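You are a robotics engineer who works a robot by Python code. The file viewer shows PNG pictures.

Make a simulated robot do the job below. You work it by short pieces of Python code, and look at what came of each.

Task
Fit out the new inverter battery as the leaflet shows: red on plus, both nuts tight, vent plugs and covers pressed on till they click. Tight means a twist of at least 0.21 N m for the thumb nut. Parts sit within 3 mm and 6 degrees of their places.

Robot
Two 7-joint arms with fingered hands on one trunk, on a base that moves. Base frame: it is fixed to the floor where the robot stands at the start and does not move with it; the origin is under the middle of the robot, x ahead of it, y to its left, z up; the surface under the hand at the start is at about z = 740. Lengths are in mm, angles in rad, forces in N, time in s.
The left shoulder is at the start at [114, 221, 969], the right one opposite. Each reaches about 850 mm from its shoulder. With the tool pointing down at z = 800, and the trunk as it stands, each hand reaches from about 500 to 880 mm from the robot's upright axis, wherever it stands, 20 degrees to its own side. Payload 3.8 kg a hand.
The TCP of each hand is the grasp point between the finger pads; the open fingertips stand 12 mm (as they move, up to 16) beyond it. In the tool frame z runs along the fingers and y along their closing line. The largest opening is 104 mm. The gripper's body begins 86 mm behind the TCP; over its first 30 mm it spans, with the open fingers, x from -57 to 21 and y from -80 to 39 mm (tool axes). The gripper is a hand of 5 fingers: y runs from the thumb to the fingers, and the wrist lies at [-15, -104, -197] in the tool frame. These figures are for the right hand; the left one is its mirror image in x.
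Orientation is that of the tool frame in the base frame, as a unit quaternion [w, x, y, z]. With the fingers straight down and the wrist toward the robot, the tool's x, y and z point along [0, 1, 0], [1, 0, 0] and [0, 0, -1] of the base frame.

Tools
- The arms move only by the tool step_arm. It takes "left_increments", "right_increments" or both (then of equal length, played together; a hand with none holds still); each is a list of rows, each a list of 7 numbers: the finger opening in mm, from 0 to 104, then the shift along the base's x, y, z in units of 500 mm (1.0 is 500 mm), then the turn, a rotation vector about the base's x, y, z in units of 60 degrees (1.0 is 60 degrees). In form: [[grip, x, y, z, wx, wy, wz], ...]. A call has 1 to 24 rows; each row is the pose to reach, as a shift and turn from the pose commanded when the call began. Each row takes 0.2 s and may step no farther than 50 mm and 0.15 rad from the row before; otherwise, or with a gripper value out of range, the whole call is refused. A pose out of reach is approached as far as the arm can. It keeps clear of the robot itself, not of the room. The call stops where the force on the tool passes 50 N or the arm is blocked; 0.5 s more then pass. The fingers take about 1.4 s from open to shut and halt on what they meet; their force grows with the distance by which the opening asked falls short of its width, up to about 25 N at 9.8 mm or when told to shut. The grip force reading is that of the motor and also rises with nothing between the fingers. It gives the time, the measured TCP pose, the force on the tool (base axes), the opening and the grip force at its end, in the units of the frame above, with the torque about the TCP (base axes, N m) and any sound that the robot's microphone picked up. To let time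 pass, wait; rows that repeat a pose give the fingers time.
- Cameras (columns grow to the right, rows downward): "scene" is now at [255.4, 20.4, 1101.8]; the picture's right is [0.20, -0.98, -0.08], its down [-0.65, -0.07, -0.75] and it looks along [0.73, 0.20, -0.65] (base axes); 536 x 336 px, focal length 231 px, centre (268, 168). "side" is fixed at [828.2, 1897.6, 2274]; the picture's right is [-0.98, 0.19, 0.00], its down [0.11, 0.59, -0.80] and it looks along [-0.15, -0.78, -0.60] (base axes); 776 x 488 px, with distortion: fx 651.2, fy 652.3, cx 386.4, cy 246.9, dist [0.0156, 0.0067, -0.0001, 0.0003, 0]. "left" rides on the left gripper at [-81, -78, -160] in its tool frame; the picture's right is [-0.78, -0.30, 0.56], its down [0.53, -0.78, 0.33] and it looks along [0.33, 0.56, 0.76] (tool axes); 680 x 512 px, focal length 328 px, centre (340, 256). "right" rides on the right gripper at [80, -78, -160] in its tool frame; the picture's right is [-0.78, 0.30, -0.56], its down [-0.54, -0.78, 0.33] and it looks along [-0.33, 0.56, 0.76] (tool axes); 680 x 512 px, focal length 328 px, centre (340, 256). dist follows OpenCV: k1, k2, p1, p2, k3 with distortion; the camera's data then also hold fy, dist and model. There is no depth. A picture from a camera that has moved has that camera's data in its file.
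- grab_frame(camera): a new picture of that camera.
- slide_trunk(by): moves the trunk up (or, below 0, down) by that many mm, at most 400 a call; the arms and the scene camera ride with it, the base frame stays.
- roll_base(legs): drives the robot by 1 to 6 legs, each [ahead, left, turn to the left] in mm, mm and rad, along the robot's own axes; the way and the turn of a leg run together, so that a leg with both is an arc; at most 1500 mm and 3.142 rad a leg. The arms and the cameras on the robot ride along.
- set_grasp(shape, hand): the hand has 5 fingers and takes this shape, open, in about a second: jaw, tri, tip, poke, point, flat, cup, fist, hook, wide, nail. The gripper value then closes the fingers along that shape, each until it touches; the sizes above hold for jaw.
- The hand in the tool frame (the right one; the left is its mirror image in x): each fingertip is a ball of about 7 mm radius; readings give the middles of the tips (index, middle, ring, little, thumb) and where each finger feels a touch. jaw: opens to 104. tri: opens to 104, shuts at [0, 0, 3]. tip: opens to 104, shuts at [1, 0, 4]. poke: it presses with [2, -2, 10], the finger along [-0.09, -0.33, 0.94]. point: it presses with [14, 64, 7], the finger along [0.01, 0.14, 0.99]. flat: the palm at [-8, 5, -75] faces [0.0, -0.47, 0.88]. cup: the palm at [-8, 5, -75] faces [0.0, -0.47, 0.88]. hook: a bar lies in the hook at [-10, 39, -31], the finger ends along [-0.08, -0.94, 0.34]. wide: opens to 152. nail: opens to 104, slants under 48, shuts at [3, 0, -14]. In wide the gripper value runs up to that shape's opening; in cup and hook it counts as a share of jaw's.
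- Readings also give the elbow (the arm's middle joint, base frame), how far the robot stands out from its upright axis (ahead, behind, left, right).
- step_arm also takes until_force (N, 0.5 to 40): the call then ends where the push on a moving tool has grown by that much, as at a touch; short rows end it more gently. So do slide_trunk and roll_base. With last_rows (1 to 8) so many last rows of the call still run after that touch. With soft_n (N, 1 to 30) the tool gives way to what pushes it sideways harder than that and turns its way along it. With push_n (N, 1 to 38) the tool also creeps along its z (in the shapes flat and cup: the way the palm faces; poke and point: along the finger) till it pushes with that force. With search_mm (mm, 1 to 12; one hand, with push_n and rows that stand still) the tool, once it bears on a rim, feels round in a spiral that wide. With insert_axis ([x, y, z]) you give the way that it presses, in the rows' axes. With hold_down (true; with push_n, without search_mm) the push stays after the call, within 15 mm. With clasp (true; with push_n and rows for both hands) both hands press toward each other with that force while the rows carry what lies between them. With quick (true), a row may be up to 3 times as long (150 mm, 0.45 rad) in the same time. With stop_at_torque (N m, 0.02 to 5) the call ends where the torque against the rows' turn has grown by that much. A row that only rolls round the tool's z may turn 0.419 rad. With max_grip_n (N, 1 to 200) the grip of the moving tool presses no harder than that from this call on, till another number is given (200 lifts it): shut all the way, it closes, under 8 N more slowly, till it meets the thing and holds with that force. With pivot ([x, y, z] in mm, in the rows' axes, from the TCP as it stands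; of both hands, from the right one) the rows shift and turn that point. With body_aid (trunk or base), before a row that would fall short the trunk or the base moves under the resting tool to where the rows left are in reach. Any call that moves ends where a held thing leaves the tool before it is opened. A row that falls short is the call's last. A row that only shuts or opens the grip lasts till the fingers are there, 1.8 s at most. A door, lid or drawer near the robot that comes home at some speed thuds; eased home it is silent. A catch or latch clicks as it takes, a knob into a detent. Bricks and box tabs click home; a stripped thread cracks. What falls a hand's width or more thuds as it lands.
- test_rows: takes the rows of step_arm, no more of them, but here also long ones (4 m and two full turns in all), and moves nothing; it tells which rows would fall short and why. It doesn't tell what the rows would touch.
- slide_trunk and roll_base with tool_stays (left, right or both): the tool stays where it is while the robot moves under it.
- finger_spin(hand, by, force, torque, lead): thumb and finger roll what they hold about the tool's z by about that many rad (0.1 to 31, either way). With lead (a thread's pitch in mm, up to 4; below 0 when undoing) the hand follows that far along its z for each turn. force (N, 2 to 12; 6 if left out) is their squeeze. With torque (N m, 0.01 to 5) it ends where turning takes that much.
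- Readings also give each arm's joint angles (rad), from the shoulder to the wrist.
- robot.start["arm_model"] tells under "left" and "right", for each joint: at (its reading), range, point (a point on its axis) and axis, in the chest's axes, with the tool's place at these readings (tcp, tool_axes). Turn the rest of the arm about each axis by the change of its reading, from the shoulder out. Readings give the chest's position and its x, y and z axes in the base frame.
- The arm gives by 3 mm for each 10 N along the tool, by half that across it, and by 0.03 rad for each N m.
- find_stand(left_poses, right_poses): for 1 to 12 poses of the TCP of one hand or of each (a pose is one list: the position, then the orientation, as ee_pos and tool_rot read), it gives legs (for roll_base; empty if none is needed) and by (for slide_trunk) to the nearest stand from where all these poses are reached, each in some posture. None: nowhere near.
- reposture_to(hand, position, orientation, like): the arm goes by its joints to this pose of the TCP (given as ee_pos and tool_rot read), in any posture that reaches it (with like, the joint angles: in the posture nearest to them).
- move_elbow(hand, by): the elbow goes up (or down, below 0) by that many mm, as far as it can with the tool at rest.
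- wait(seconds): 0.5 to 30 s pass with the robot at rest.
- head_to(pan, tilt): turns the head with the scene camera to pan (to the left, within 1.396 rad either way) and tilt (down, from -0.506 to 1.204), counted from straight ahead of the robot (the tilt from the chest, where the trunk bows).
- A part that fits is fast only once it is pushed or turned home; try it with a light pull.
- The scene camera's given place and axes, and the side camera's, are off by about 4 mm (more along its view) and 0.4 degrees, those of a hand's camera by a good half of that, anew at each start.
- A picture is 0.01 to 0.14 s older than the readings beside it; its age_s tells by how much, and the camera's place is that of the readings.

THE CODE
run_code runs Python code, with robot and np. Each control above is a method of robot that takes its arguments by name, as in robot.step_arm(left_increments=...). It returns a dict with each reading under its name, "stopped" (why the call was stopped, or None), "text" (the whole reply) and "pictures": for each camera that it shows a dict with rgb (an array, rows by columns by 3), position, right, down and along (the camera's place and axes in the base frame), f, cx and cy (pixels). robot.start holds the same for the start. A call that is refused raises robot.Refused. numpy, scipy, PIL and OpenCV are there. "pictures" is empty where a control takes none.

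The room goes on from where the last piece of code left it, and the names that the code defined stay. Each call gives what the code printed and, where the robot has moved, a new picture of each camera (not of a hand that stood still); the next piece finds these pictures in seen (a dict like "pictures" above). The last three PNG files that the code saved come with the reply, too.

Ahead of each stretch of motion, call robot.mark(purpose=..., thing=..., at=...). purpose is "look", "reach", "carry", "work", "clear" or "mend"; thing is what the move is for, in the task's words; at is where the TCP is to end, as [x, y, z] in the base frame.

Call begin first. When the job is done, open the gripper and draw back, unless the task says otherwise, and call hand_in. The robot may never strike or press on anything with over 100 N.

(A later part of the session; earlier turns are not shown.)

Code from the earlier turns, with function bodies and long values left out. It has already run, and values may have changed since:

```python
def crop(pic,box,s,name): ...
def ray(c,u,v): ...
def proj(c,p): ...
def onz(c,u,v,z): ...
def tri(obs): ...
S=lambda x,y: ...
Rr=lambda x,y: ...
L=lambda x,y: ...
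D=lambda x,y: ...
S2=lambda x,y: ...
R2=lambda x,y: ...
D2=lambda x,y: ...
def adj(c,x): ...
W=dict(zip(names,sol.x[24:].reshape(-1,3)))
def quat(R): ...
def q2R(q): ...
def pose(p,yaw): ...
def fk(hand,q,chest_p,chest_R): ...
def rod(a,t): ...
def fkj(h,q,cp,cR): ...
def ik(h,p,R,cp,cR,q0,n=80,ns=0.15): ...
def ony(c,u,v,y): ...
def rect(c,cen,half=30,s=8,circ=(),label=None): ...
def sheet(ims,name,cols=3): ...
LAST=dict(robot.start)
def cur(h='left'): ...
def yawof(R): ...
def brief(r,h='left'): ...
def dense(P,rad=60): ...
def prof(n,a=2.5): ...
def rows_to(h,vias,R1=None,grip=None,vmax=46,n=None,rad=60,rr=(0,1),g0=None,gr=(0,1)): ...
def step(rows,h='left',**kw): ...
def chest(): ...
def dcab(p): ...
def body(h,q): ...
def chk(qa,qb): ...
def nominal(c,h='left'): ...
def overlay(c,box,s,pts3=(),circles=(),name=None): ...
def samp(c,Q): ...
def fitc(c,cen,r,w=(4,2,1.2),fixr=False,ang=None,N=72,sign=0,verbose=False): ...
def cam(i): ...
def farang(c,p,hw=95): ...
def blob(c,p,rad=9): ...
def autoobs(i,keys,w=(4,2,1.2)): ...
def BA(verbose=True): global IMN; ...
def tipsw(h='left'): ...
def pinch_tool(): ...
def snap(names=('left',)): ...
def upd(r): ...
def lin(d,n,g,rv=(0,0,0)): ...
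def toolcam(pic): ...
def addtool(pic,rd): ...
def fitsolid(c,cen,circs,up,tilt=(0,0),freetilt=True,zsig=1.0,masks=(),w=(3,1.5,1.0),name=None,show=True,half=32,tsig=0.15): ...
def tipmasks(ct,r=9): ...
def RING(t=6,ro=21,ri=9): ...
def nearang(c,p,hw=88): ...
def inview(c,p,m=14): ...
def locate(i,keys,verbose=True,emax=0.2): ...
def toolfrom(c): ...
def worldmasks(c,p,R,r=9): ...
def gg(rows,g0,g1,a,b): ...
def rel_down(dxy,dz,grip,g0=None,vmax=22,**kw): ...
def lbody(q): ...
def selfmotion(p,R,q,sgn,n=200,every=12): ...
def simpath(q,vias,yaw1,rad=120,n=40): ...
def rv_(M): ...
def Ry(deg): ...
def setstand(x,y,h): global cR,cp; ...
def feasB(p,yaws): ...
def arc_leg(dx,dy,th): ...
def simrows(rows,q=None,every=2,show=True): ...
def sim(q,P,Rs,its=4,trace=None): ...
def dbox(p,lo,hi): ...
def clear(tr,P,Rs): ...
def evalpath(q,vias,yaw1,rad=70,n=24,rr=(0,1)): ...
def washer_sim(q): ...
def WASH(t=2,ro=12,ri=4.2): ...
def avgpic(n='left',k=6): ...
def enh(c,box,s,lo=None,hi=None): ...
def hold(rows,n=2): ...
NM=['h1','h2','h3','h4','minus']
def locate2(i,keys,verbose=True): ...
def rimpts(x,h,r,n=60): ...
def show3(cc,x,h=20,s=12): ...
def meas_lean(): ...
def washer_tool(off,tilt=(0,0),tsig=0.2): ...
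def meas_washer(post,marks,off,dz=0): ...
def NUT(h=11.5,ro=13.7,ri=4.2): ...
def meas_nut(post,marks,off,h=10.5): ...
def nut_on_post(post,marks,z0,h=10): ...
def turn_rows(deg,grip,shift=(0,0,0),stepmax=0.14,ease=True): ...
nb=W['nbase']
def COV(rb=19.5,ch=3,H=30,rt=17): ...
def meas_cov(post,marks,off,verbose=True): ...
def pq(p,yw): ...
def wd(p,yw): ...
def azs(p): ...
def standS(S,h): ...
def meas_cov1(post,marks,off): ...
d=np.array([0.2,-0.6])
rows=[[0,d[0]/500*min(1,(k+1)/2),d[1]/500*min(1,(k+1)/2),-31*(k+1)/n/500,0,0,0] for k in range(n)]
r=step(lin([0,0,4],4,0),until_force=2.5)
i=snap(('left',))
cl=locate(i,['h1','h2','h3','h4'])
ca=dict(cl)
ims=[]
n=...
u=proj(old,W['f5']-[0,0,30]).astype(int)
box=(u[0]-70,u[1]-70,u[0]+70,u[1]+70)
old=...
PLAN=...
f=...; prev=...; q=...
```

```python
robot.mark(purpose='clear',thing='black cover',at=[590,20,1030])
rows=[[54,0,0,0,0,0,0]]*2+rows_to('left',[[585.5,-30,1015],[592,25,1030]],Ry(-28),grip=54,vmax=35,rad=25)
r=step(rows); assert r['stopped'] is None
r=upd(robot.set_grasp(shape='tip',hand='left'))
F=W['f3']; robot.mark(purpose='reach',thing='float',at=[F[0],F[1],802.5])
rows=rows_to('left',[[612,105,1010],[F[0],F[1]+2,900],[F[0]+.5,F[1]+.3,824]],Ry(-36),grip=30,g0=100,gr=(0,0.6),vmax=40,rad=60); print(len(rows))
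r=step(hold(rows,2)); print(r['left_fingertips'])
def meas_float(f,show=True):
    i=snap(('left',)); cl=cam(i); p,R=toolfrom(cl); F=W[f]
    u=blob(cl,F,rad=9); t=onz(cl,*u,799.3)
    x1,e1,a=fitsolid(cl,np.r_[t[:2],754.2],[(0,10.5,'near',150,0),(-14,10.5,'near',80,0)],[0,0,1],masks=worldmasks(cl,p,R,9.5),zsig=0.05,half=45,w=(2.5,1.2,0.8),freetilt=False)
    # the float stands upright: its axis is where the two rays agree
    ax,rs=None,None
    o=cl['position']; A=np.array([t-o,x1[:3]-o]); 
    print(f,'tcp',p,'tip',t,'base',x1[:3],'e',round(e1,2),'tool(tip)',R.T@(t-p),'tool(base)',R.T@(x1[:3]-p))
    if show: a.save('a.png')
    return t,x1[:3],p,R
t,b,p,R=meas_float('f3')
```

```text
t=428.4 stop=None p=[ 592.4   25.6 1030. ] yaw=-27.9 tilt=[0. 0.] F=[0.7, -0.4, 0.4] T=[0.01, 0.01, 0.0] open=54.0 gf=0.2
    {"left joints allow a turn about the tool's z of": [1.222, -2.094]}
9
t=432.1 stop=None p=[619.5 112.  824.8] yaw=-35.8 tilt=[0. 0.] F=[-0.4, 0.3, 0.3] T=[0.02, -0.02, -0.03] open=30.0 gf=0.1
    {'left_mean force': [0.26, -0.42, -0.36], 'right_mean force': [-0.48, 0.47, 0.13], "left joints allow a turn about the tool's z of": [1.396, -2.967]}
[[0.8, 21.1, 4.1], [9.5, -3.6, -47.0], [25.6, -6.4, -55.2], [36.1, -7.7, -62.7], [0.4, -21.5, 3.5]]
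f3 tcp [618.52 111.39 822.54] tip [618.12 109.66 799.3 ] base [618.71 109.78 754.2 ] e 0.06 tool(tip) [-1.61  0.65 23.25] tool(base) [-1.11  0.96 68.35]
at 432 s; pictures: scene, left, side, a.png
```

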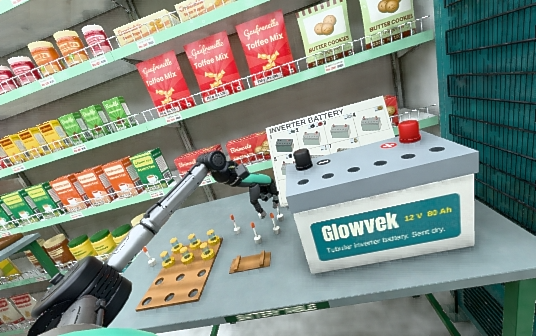

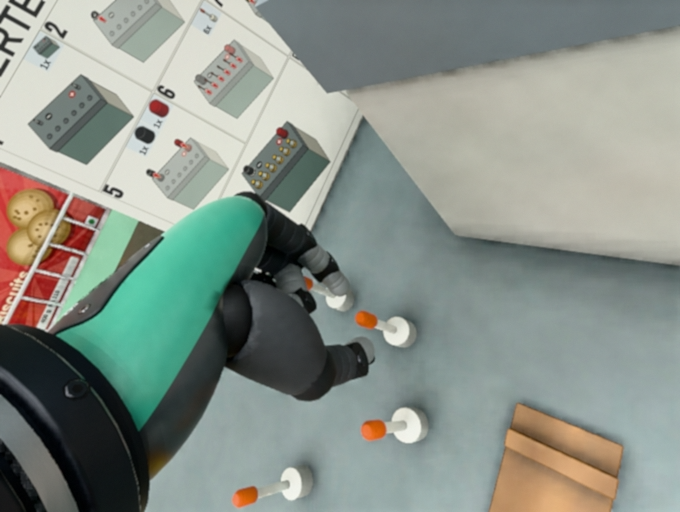

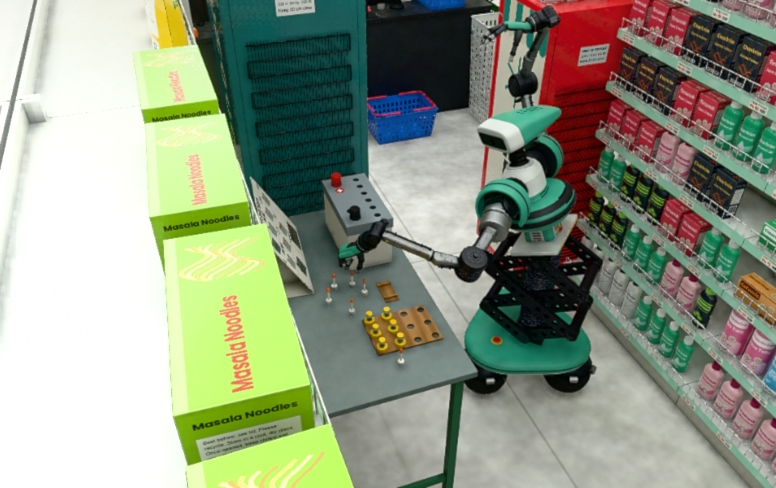

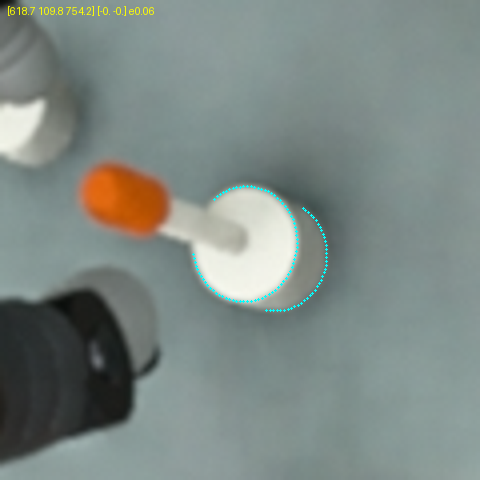

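```python
d=(R@np.array([-0.5,0.3,0]))[:2]
r=rel_down(d,-21.3,22,g0=30,vmax=11); assert r['stopped'] is None
t,b,p,R=meas_float('f3',show=False)
```

```text
t=433.0 stop=None p=[619.7 111.3 804. ] yaw=-36.0 tilt=[0. 0.] F=[-0.5, 0.2, 1.0] T=[0.01, -0.03, -0.01] open=22.3 gf=0.0
    {"left joints allow a turn about the tool's z of": [1.396, -2.967]}
f3 tcp [618.52 110.49 805.08] tip [619.3  109.24 799.3 ] base [619.53 109.41 754.2 ] e 0.13 tool(tip) [-0.55  1.35  5.78] tool(base) [-0.22  1.33 50.87]
at 433 s; pictures: scene, left, side
```

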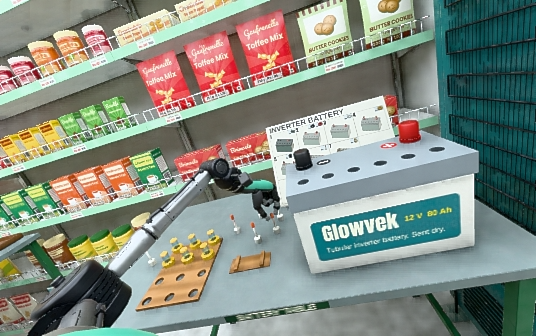

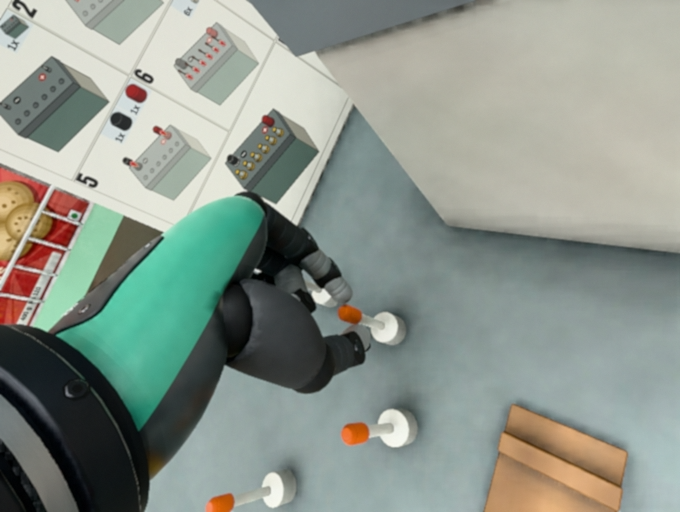

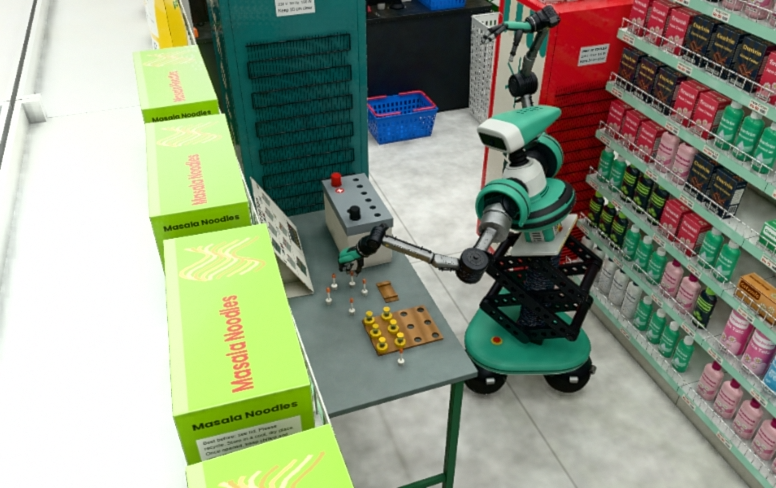

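```python
d=R@np.array([0,0.5,2.2])
rows=[[20]+list(d/500)+[0,0,0]]+[[0]+list(d/500)+[0,0,0]]*3
r=step(rows,max_grip_n=5); print(r['left_fingertips'], r.get('left_touch'))
def held_float(zb=48.3,marks=None,hole=None,show=True):
    i=snap(('left',)); cl=locate(i,marks,verbose=False) if marks else cam(i); p,R=toolfrom(cl)
    g=p+R@np.array([HF[0],HF[1],zb])
    x1,e1,a=fitsolid(cl,g,[(0,10.5,'near',130,0),(-14,10.5,'near',80,0)],[0,0,1],masks=worldmasks(cl,p,R,9.5),zsig=0.05,half=45,w=(3,1.5,0.8),freetilt=False)
    tl=R.T@(x1[:3]-p); HF[:]=tl[:2]
    print('tcp',p,'base',x1[:3],'e',round(e1,2),'tool',tl, ('d',(W[hole]-x1[:3])[:2]) if hole else '')
    if show: a.save('a.png')
    return x1[:3],e1,p,R
HF=np.zeros(2)
x,e,p,R=held_float()
```

```text
t=434.8 stop=None p=[621.3 111.7 801.3] yaw=-35.9 tilt=[ 0.05 -0.1 ] F=[0.7, -0.1, -0.8] T=[0.0, 0.0, 0.01] open=3.5 gf=5.4
    {'left_mean force': [0.03, -0.22, -0.36], 'left_touch': [[-1.1, 6.3, 4.3], None, None, None, [-0.1, -4.4, 2.8]], 'right_mean force': [-0.26, -0.04, 0.29], "left joints allow a turn about the tool's z of": [1.396, -2.967]}
[[-1.2, 10.0, 4.6], [9.3, -3.4, -52.4], [24.1, -7.0, -61.8], [35.9, -6.9, -67.0], [-0.1, -9.3, 2.7]] [[-1.1, 6.3, 4.3], None, None, None, [-0.1, -4.4, 2.8]]
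tcp [620.46 111.29 802.23] base [619.54 110.52 753.94] e 0.23 tool [-1.21 -0.34 48.3 ]
at 435 s; pictures: scene, left, side, a.png
```

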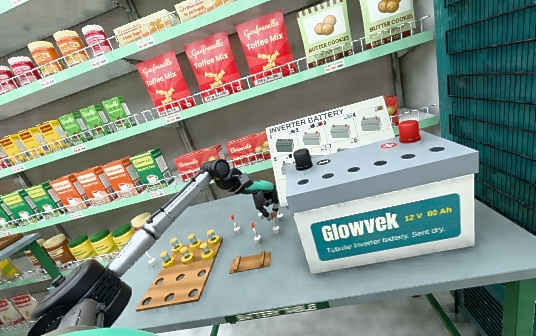

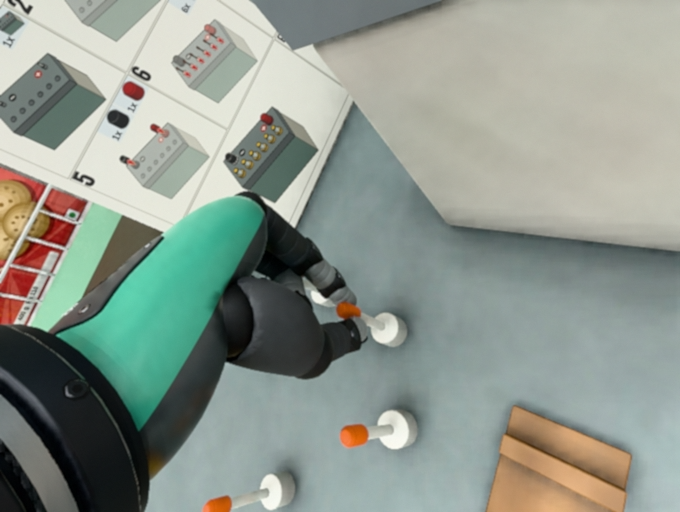

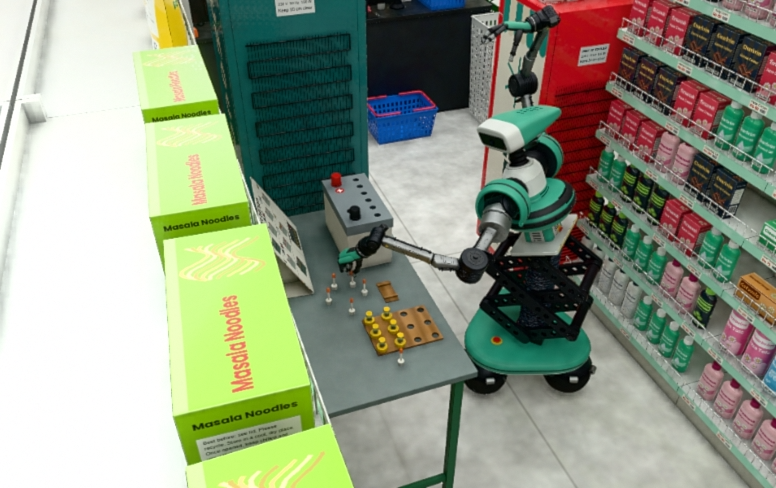

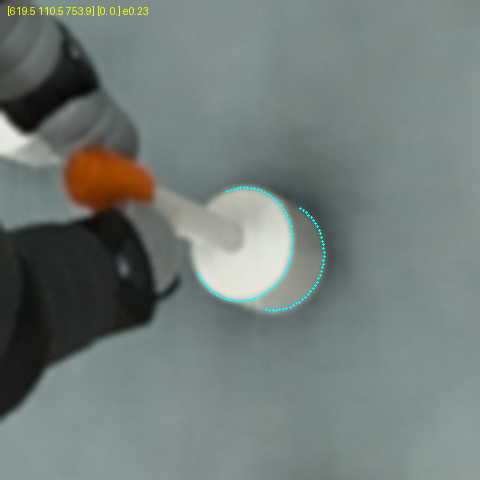

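```python
def lidclear(rows,drop):
    p=cur()[0]; P=np.array([p+np.array(r_[1:4])*500 for r_ in rows]); P=np.r_[[p],P]
    Q=np.concatenate([np.linspace(a,b,8) for a,b in zip(P[:-1],P[1:])]); B=Q-[0,0,drop]
    u=np.array([np.cos(np.radians(9)),np.sin(np.radians(9))]); v=np.array([-u[1],u[0]]); c=np.array([431.8,0.0])
    lx=(B[:,:2]-c)@u; ly=(B[:,:2]-c)@v
    on=(lx>-20)&(lx<215)&(ly<25)&(ly>-360)
    z=(B[on,2]-943.3).min() if on.any() else 999
    cv=min((np.hypot(*(B[:,:2]-W[k][:2]).T)+np.where(B[:,2]>992,999,0)).min() for k in ('nbase','pbase'))
    return round(z,1),round(cv,1)
def carry_float(h,yaw,via=None,zt=1012):
    H=W[h]; p,R=cur(); tgt=H[:2]-(Ry(yaw)@np.r_[HF,0])[:2]
    robot.mark(purpose='carry',thing='float to its hole',at=[tgt[0],tgt[1],967])
    vias=[[p[0],p[1],p[2]+90]]+(via or [[560,95,1035]])+[[H[0]-0.157*(-H[1]-10)*0.9 if H[1]<-100 else H[0],max(H[1],-10) if H[1]<-100 else H[1]+20,1042]][:(1 if H[1]<-100 else 0)]+[[tgt[0],tgt[1],1042],[tgt[0],tgt[1],zt]]
    rows=rows_to('left',vias,Ry(yaw),grip=0,vmax=42,rad=55); print(len(rows),'clear',lidclear(rows,62))
    assert lidclear(rows[:-3],62)[0]>12 and lidclear(rows,62)[1]>45
    r=step(hold(rows,2)); return r
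ZB=47.6
r=carry_float('h6',-30); print(r['left_joint angles'],r.get('left_touch'))
x,e,p,R=held_float(ZB,['h4','h5','h6','plus'],'h6')
```

```text
18 clear (np.float64(6.7), np.float64(72.6))
t=439.3 stop=None p=[ 543.  -287.6 1013.3] yaw=-30.3 tilt=[ 0.11 -0.2 ] F=[-0.1, 0.7, 0.6] T=[0.01, -0.01, 0.0] open=3.7 gf=5.1
    {'left_mean force': [0.25, 0.12, -0.35], 'left_touch': [[-0.4, 5.9, 5.1], None, None, None, [-1.2, -4.8, 2.8]], 'right_mean force': [0.07, 0.04, -0.21], "left joints allow a turn about the tool's z of": [1.047, -0.349]}
[-0.51, 2.468, 1.166, 1.258, 1.646, -1.285, 0.698] [[-0.4, 5.9, 5.1], None, None, None, [-1.2, -4.8, 2.8]]
tcp [ 543.53 -286.73 1012.35] base [ 541.66 -287.49  964.75] e 0.3 tool [-1.74 -1.36 47.6 ] ('d', array([1.33, 1.42]))
at 439 s; pictures: scene, left, side, a.png
```

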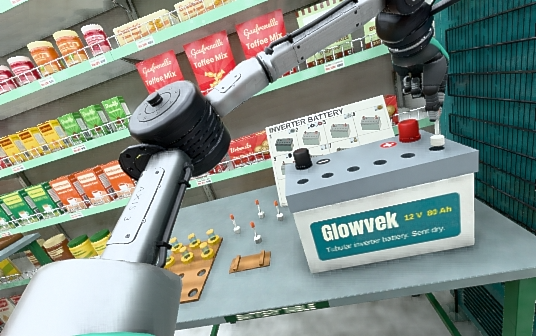

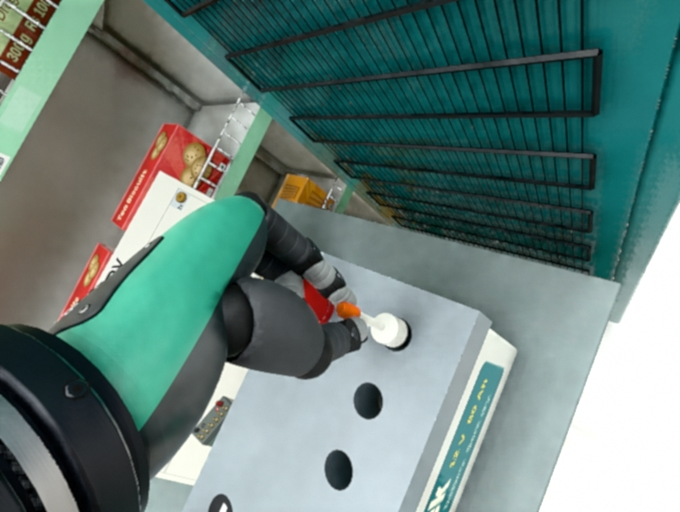

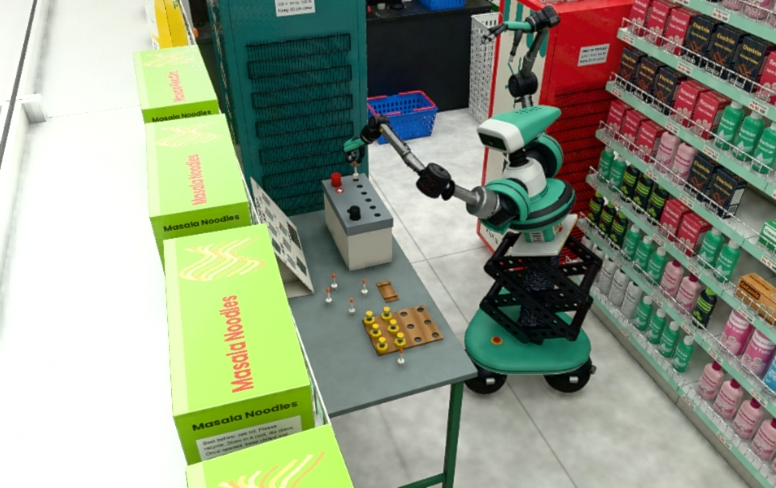

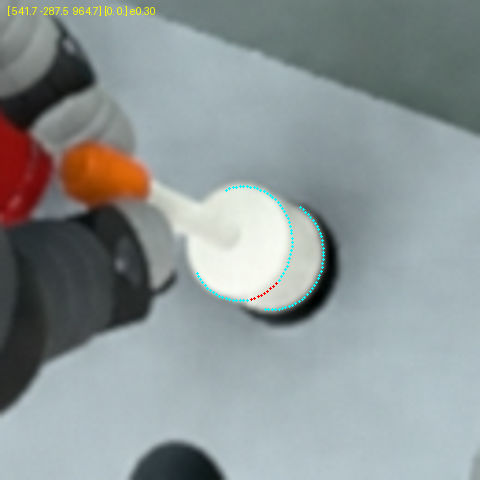

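```python
d=(W['h6']-x)[:2]
r=rel_down(d,-5,0,vmax=3)
x,e,p,R=held_float(ZB,['h4','h5','h6','plus'],'h6')
```

```text
t=440.3 stop=None p=[ 545.1 -286.  1007. ] yaw=-30.3 tilt=[ 0.01 -0.26] F=[0.2, 0.5, 0.3] T=[0.0, 0.01, -0.01] open=3.7 gf=5.0
    {'left_touch': [[-1.1, 6.3, 3.4], None, None, None, [-0.5, -4.1, 2.6]], "left joints allow a turn about the tool's z of": [1.047, -0.524]}
tcp [ 544.27 -284.58 1007.07] base [ 542.45 -285.56  959.47] e 0.35 tool [-1.85 -1.2  47.6 ] ('d', array([ 0.54, -0.5 ]))
at 440 s; pictures: scene, left, side, a.png
```

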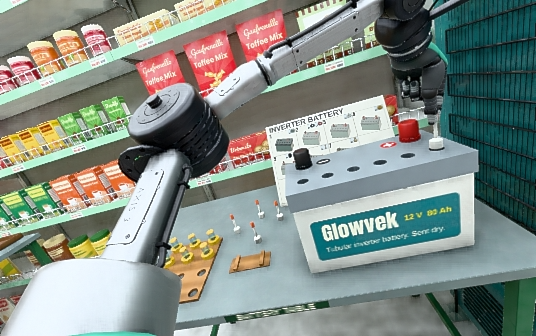

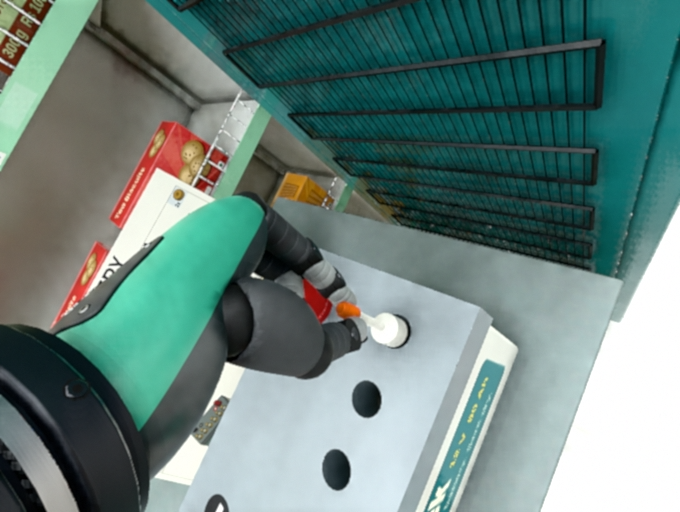

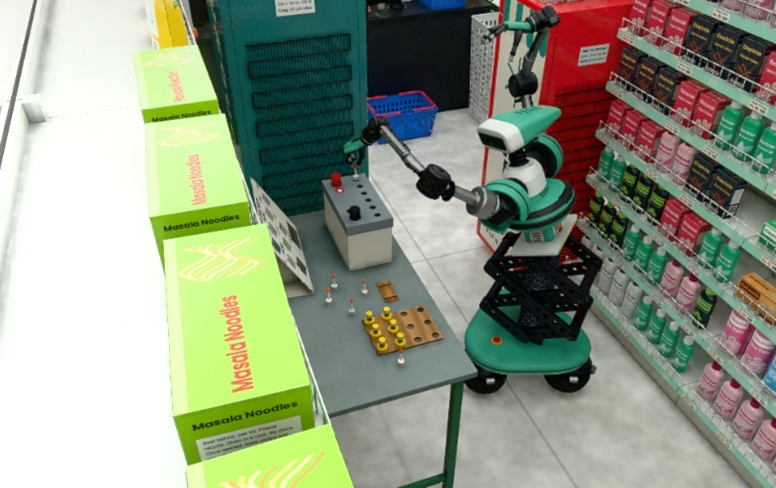

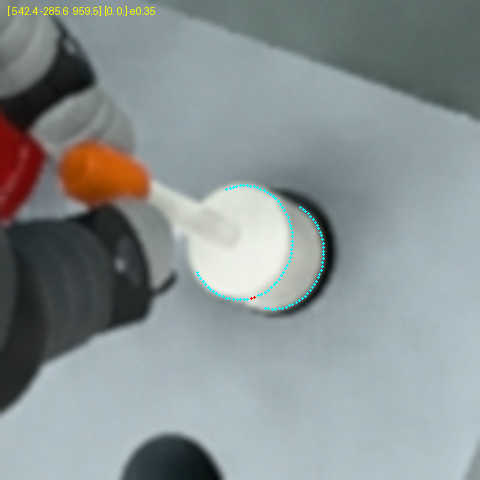

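```python
n=10
rows=[[0,0.2/500,-0.3/500,-49*(k+1)/n/500,0,0,0] for k in range(n)]
r=step(rows,until_force=1.5); print(r.get('left_touch'))
i=snap(('left',)); cl=locate(i,['h4','h5']); u=proj(cl,W['h6']+[0,0,15]).astype(int)
overlay(cl,(u[0]-50,u[1]-50,u[0]+50,u[1]+50),7,[],[(W['h6'],12.2)],name='a.png'); print(toolfrom(cl)[0])
```

```text
t=442.9 stop=stopped in row 10 (left hand): the force on the tool changed by as much as was asked; the commanded pose now lies on the row's line, as far along as the tool got p=[ 544.4 -285.1  966.6] yaw=-30.2 tilt=[ 0.02 -0.26] F=[-0.7, 0.0, 0.2] T=[0.0, -0.05, -0.04] open=4.3 gf=5.0
    {'left_touch': [[-0.7, 5.1, 3.7], None, None, None, [-0.6, -3.9, 2.4]], "left joints allow a turn about the tool's z of": [1.222, -0.524], 'stopped in row 10 (left hand)': "the force on the tool changed by as much as was asked; the commanded pose now lies on the row's line, as far along as the tool got"}
[[-0.7, 5.1, 3.7], None, None, None, [-0.6, -3.9, 2.4]]
left91 ['h4', 'h5'] rms px 0.04 corr [ 0.07  2.1  -0.19] [-0.02 -0.   -0.02]
[ 544.72 -284.16  965.39]
at 443 s; pictures: scene, left, side, a.png
```

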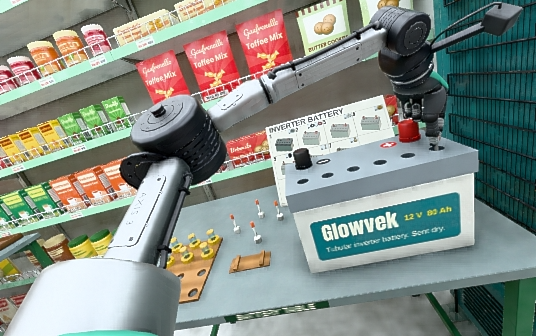

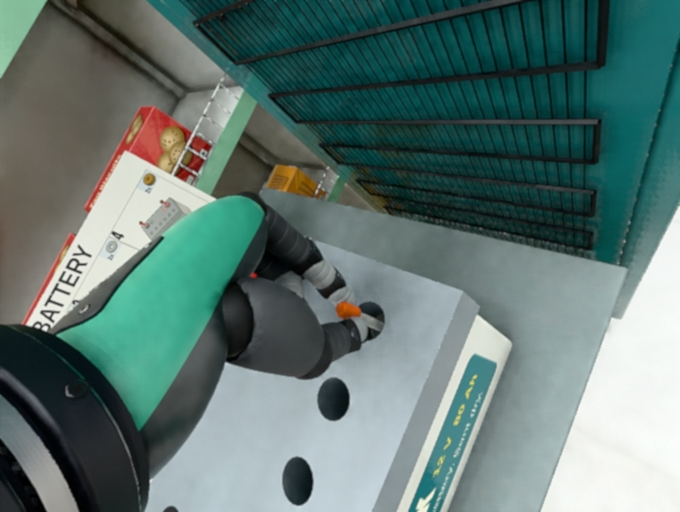

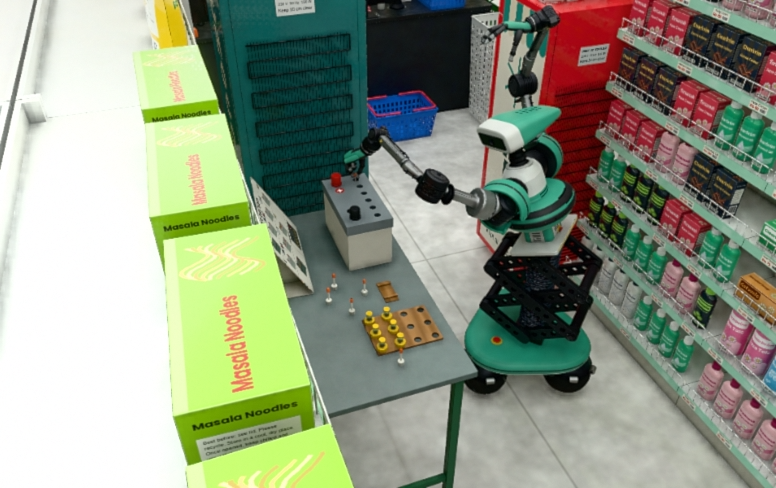

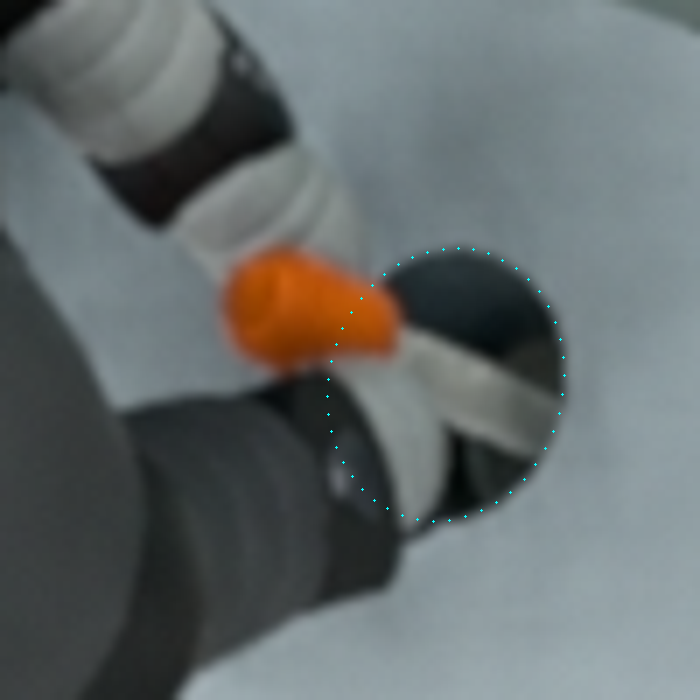

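```python
def to_float(f,yaw,via):
    F=W[f]; p=cur()[0]
    robot.mark(purpose='clear',thing='float',at=[p[0],p[1],1000])
    r=step([[28,0,0,0,0,0,0]]*2+lin([0,0,30],2,28)); assert r['stopped'] is None
    robot.mark(purpose='reach',thing='next float',at=[F[0],F[1],802])
    p=cur()[0]; T=F[:2]-(Ry(yaw)@[-0.6,0.5,0])[:2]
    rows=rows_to('left',[[p[0]-2,p[1]+15,1020]]+via+[[T[0],T[1],885],[T[0],T[1],824]],Ry(yaw),grip=28,vmax=46,rad=60); print(len(rows))
    r=step(hold(rows,2)); assert r['stopped'] is None
    return meas_float(f)
t,b,p,R=to_float('f4',-36,[[530,-30,1025],[650,108,1010]])
```

```text
t=445.2 stop=None p=[ 545.6 -285.3  995.1] yaw=-30.2 tilt=[ 0.07 -0.35] F=[0.7, 0.4, 0.0] T=[0.0, 0.03, -0.02] open=26.4 gf=0.0
    {"left joints allow a turn about the tool's z of": [1.222, -0.524]}
16
t=448.9 stop=None p=[682.7 111.  824.4] yaw=-35.9 tilt=[0.05 0.41] F=[0.9, -0.1, -0.1] T=[-0.01, 0.0, -0.02] open=26.4 gf=0.0
    {'left_mean force': [0.41, 0.12, -0.47], 'right_mean force': [0.24, -0.13, 0.15], "left joints allow a turn about the tool's z of": [0.698, -2.269]}
f4 tcp [683.15 111.11 823.39] tip [685.34 110.49 799.3 ] base [685.8  110.63 754.2 ] e 0.11 tool(tip) [ 0.89  2.25 24.08] tool(base) [ 1.48  2.74 69.17]
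at 449 s; pictures: scene, left, side, a.png
```

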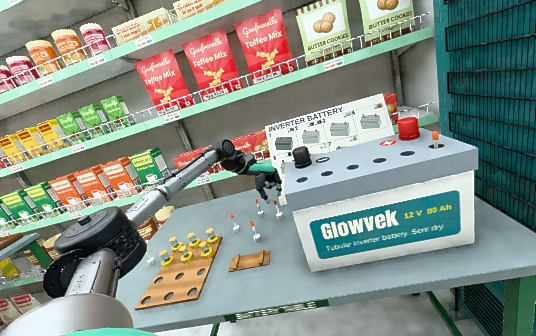

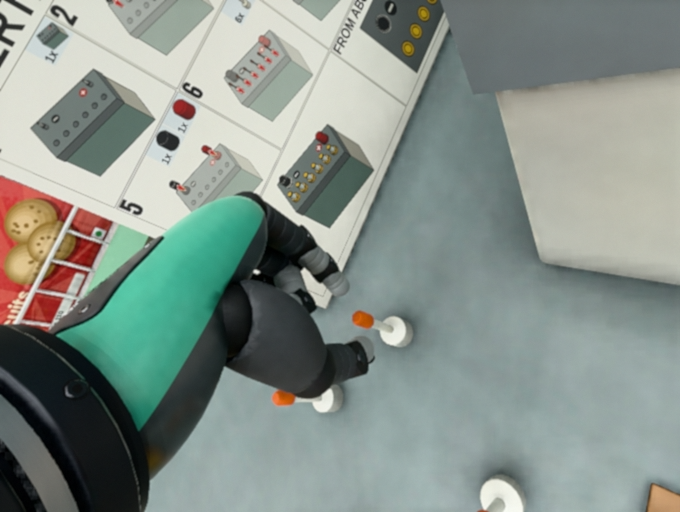

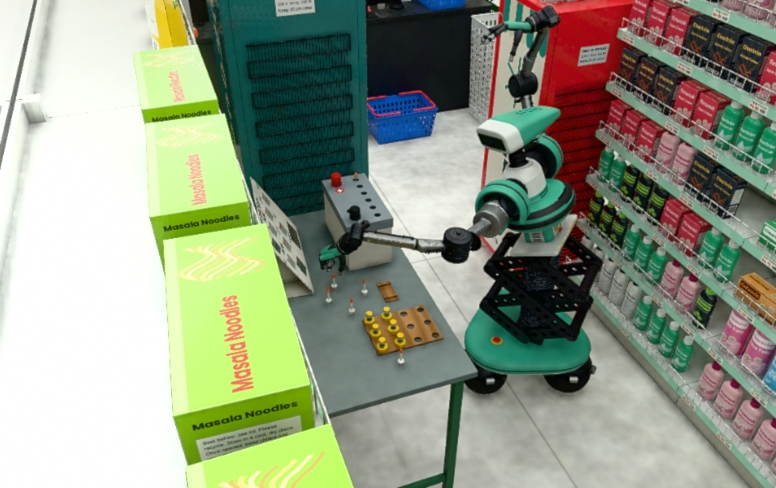

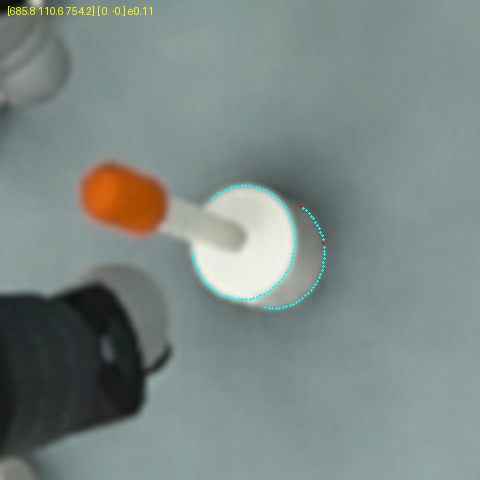

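```python
PCF=np.array([-0.6,0.5])
def pick_float(f,t,b,p,R):
    global ZB
    tl=R.T@(0.7*t+0.3*b-p); d=(R@np.r_[tl[:2]-PCF,0])[:2]; zc=(p[2]+cur()[0][2])/2
    r=rel_down(d,802.2-zc,21,g0=27,vmax=11); assert r['stopped'] is None
    t,b,p,R=meas_float(f,show=False); tl=R.T@(0.7*t+0.3*b-p); e=tl[:2]-PCF; zc=(p[2]+cur()[0][2])/2
    assert np.abs(e).max()<3.5, e
    d=R@np.r_[e*0.8,0]+[0,0,np.clip(802-zc,-2.5,0)]
    if np.abs(e).max()<0.9 and zc<803: rows=[[0,0,0,0,0,0,0]]*3
    else: rows=[[20]+list(d/500)+[0,0,0]]+[[0]+list(d/500)+[0,0,0]]*3
    r=step(rows,max_grip_n=5); print(r['left_fingertips'][0],r['left_fingertips'][4], r.get('left_touch'))
    assert r['left_grip_force']>2.5 and r.get('left_touch')
    i=snap(('left',)); p,R=toolfrom(cam(i)); ZB=(p[2]+cur()[0][2])/2-754.2; HF[:]=0; print('ZB',ZB)
    return held_float(ZB)
x,e,p,R=pick_float('f4',t,b,p,R)
r=carry_float('h5',-28,via=[[590,100,1035]]); print(r['left_joint angles'],r.get('left_touch'))
x,e,p,R=held_float(ZB,['h3','h4','plus'],'h5')
```

```text
t=449.8 stop=None p=[685.4 112.6 803.1] yaw=-35.9 tilt=[-0.    0.26] F=[0.9, -0.4, 0.3] T=[0.01, -0.01, 0.01] open=23.5 gf=0.7
    {"left joints allow a turn about the tool's z of": [0.524, -2.269]}
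f4 tcp [686.09 111.92 803.76] tip [686.21 109.66 799.3 ] base [686.51 109.94 754.2 ] e 0.11 tool(tip) [-1.75  1.43  4.47] tool(base) [-1.12  1.66 49.56]
t=451.6 stop=None p=[686.  110.7 801.4] yaw=-35.9 tilt=[-0.    0.26] F=[0.6, -0.8, 0.5] T=[0.03, 0.03, 0.0] open=3.9 gf=4.7
    {'left_mean force': [-0.07, 0.38, 0.11], 'left_touch': [[-0.1, 4.7, 4.0], None, None, None, [0.3, -4.6, 3.5]], 'right_mean force': [0.22, 0.17, -0.23], "left joints allow a turn about the tool's z of": [0.524, -2.269]}
[-2.0, 10.4, 4.9] [0.6, -11.1, 2.6] [[-0.1, 4.7, 4.0], None, None, None, [0.3, -4.6, 3.5]]
ZB 47.64775831324232
tcp [686.36 109.31 802.3 ] base [685.2  110.55 754.65] e 0.2 tool [ 0.51 -1.54 47.65] 
18 clear (np.float64(6.7), np.float64(70.3))
t=456.0 stop=None p=[ 536.4 -239.2 1011.3] yaw=-28.2 tilt=[-0.14 -0.22] F=[-0.1, 0.4, -0.3] T=[-0.01, -0.03, 0.02] open=3.7 gf=5.3
    {'left_mean force': [0.27, -0.1, 0.0], 'left_touch': [[0.4, 4.5, 3.9], None, None, None, [0.7, -4.8, 2.6]], 'right_mean force': [0.29, -0.6, -0.05], "left joints allow a turn about the tool's z of": [1.396, -0.873]}
[-0.438, 2.304, 1.148, 1.445, 1.602, -1.319, 0.75] [[0.4, 4.5, 3.9], None, None, None, [0.7, -4.8, 2.6]]
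tcp [ 536.15 -237.67 1010.54] base [ 534.36 -236.07  962.89] e 0.29 tool [ 0.76 -2.63 47.63] ('d', array([0.43, 1.35]))
at 456 s; pictures: scene, left, side, a.png
```

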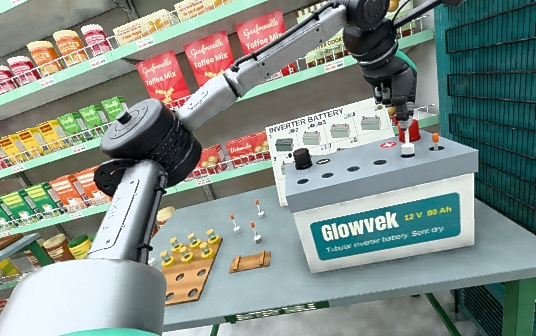

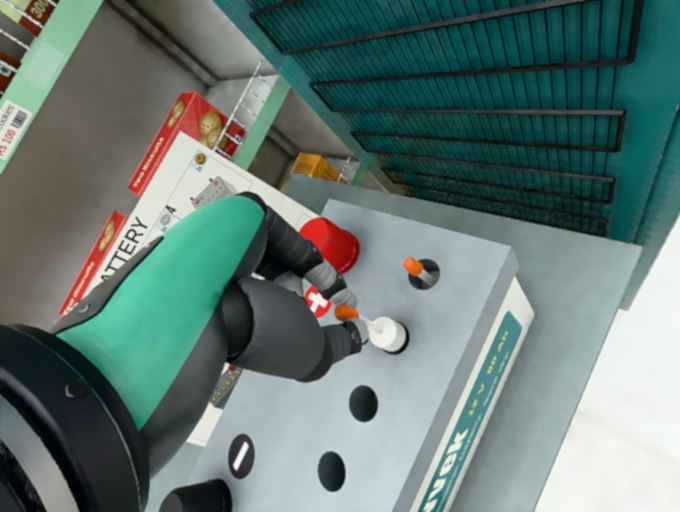

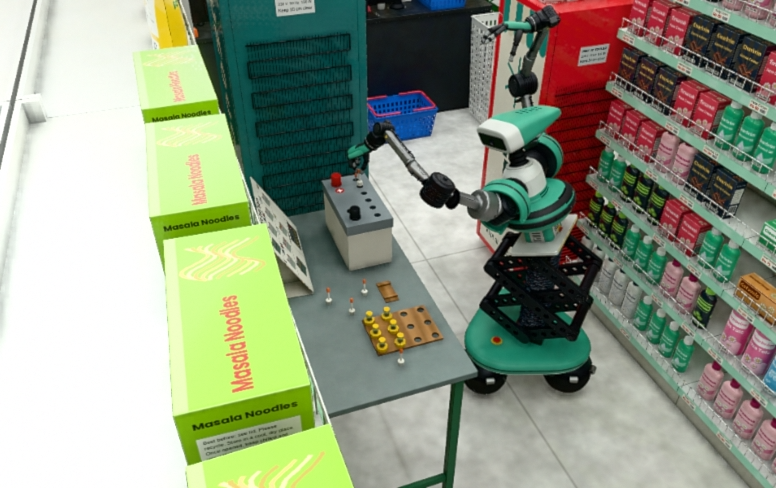

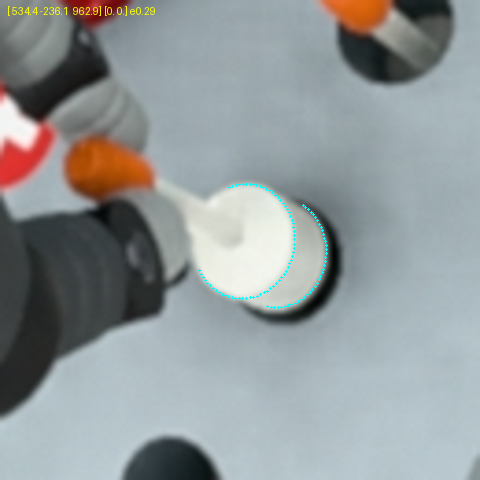

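```python
def put_float(h,marks,x):
    d=(W[h]-x)[:2]; bot=x[2]-14
    if np.linalg.norm(d)>0.8:
        r=rel_down(d,min(-2.5,945.3-bot),0,vmax=3)
        x,e,p,R=held_float(ZB,marks,h); d=(W[h]-x)[:2]; bot=x[2]-14
        assert np.linalg.norm(d)<1.5,d
    n=10; D=bot-902
    rows=[[0,d[0]*0.6/500,d[1]*0.6/500,-D*(k+1)/n/500,0,0,0] for k in range(n)]
    r=step(rows,until_force=1.5); z=cur()[0][2]-ZB-14; print('foot at',z)
    assert 901<z<908
    return r
r=put_float('h5',['h3','h4','plus'],x)
t,b,p,R=to_float('f2',-25,[[520,-30,1025],[570,140,1000]])
```

```text
t=456.8 stop=None p=[ 537.6 -236.1 1010. ] yaw=-28.2 tilt=[-0.3  -0.18] F=[-0.2, -1.1, 0.1] T=[-0.02, -0.03, 0.03] open=4.7 gf=5.1
    {'left_touch': [[-1.0, 3.6, 4.2], None, None, None, [-0.6, -4.4, 3.1]], "left joints allow a turn about the tool's z of": [1.396, -0.873]}
tcp [ 536.75 -235.06 1009.26] base [ 535.24 -235.09  961.59] e 0.26 tool [-0.58 -1.72 47.65] ('d', array([-0.44,  0.37]))
t=459.6 stop=stopped in row 10 (left hand): the force on the tool changed by as much as was asked; the commanded pose now lies on the row's line, as far along as the tool got p=[ 535.9 -235.3  966. ] yaw=-28.2 tilt=[-0.3  -0.18] F=[0.5, 0.6, 0.9] T=[0.01, 0.0, 0.01] open=4.5 gf=5.2
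    {'left_touch': [[0.2, 4.1, 3.9], None, None, None, [-0.3, -5.5, 2.7]], "left joints allow a turn about the tool's z of": [1.571, -1.047], 'stopped in row 10 (left hand)': "the force on the tool changed by as much as was asked; the commanded pose now lies on the row's line, as far along as the tool got"}
foot at 904.3522416867577
t=461.8 stop=None p=[ 535.6 -234.7  995.7] yaw=-28.2 tilt=[-0.3  -0.18] F=[-0.3, 0.2, 0.0] T=[0.01, -0.02, 0.02] open=26.5 gf=0.1
    {"left joints allow a turn about the tool's z of": [1.571, -0.873]}
15
t=465.3 stop=None p=[584.  160.9 825.6] yaw=-25.2 tilt=[0.29 0.18] F=[0.1, -0.5, 0.5] T=[-0.01, 0.02, -0.03] open=26.5 gf=0.1
    {'left_mean force': [-0.45, 0.18, -0.16], 'right_mean force': [-0.66, -0.35, -0.03], "left joints allow a turn about the tool's z of": [1.92, -3.142]}
f2 tcp [585.57 161.13 824.56] tip [584.3  160.61 799.3 ] base [584.78 160.9  754.2 ] e 0.1 tool(tip) [-1.05 -0.74 25.27] tool(base) [-0.67 -0.08 70.36]
at 465 s; pictures: scene, left, side, a.png
```

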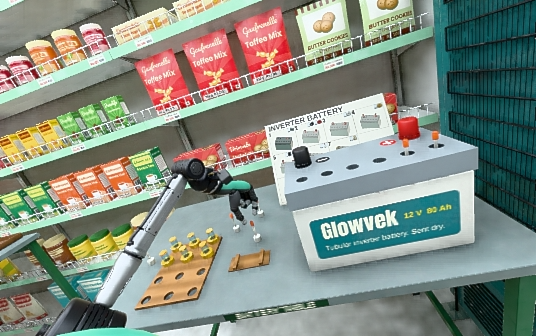

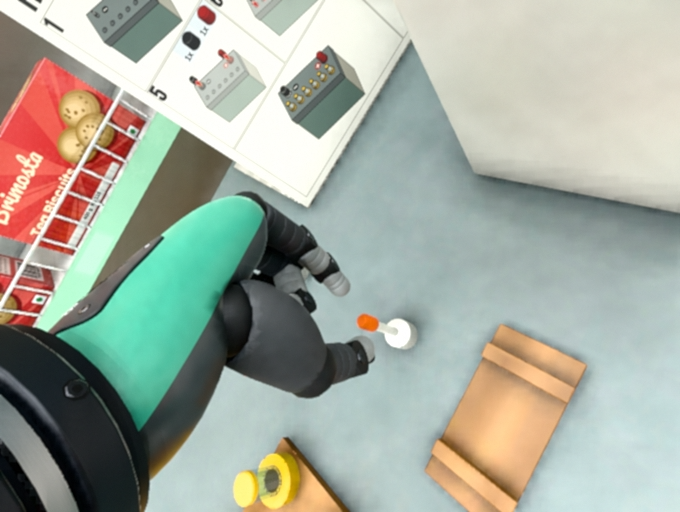

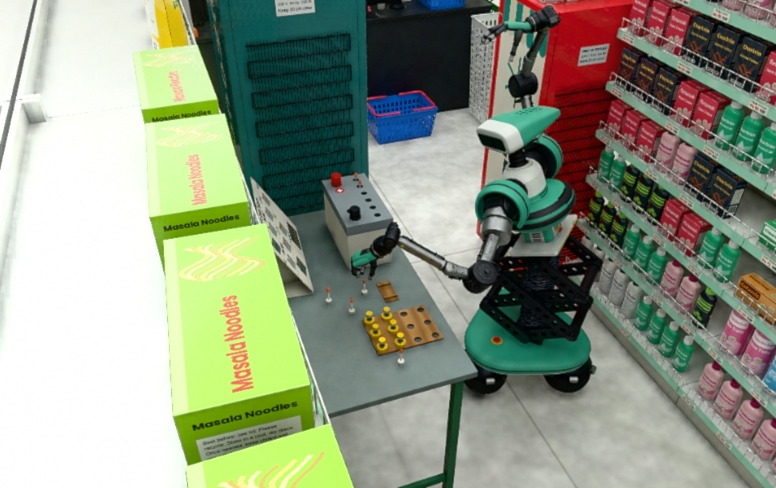

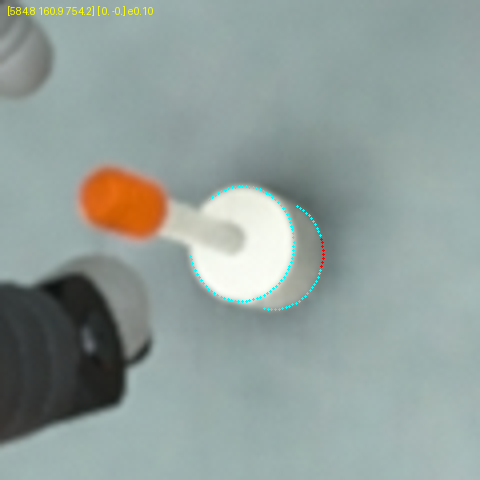

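```python
x,e,p,R=pick_float('f2',t,b,p,R)
r=carry_float('h4',-25,via=[[535,105,1035]]); print(r['left_joint angles'],r.get('left_touch'))
x,e,p,R=held_float(ZB,['h2','h3','plus'],'h4'); assert e<0.5 and np.linalg.norm((W['h4']-x)[:2])<5
r=put_float('h4',['h2','h3','plus'],x)
t,b,p,R=to_float('f5',-16,[[530,-30,1025],[680,170,1000]])
```

```text
t=466.5 stop=None p=[583.9 162.7 801.6] yaw=-25.2 tilt=[0.29 0.18] F=[0.0, 0.4, -0.1] T=[-0.02, 0.01, 0.01] open=22.6 gf=0.0
    {"left joints allow a turn about the tool's z of": [1.92, -3.316]}
f2 tcp [584.11 163.06 801.  ] tip [583.4  161.11 799.3 ] base [584.06 161.53 754.2 ] e 0.06 tool(tip) [-2.07  0.19  1.69] tool(base) [-1.6   0.86 46.79]
t=468.5 stop=None p=[584.1 161.1 800.9] yaw=-24.9 tilt=[0.32 0.34] F=[0.2, -0.2, 0.4] T=[-0.03, 0.01, -0.04] open=5.9 gf=4.8
    {'left_mean force': [0.01, 0.05, 0.34], 'left_touch': [[0.3, 4.6, 4.4], None, None, None, [1.2, -5.0, 3.4]], 'right_mean force': [-0.39, -0.04, -0.13], "left joints allow a turn about the tool's z of": [1.92, -3.316]}
[-1.1, 8.4, 4.4] [0.2, -10.5, 3.4] [[0.3, 4.6, 4.4], None, None, None, [1.2, -5.0, 3.4]]
ZB 46.88522643696297
tcp [583.08 159.94 801.27] base [582.58 161.67 754.38] e 0.11 tool [ 1.37 -0.89 46.89] 
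16 clear (np.float64(6.7), np.float64(76.6))
t=472.2 stop=None p=[ 524.8 -186.2 1013.4] yaw=-25.0 tilt=[0. 0.] F=[-0.6, -0.1, 0.5] T=[0.02, 0.04, 0.03] open=5.8 gf=5.4
    {'left_mean force': [0.19, 0.01, -0.66], 'left_touch': [[0.5, 3.5, 4.1], None, None, None, [1.1, -5.5, 2.8]], 'right_mean force': [0.39, -0.08, -0.11], "left joints allow a turn about the tool's z of": [1.92, -1.222]}
[-0.354, 2.154, 1.133, 1.604, 1.559, -1.396, 0.799] [[0.5, 3.5, 4.1], None, None, None, [1.1, -5.5, 2.8]]
tcp [ 524.67 -186.19 1013.48] base [ 523.91 -184.49  966.6 ] e 0.25 tool [ 1.23 -1.56 46.88] ('d', array([2.69, 1.03]))
t=473.3 stop=None p=[ 530.  -185.5 1005.2] yaw=-25.0 tilt=[-0.04 -0.16] F=[-0.7, 0.4, -0.6] T=[0.01, 0.01, 0.0] open=5.8 gf=4.9
    {'left_touch': [[-0.3, 4.1, 4.2], None, None, None, [-0.2, -4.2, 3.0]], "left joints allow a turn about the tool's z of": [1.92, -1.222]}
tcp [ 528.88 -183.81 1005.16] base [ 527.91 -182.51  958.27] e 0.26 tool [ 0.73 -1.57 46.88] ('d', array([-1.31, -0.95]))
Traceback (most recent call last):
  File "code151", line 4, in <module>
    r=put_float('h4',['h2','h3','plus'],x)
  File "code150", line 6, in put_float
    assert np.linalg.norm(d)<1.5,d
           ^^^^^^^^^^^^^^^^^^^^^
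AssertionError: [-1.31 -0.95]
at 473 s; pictures: scene, left, side, a.png
```

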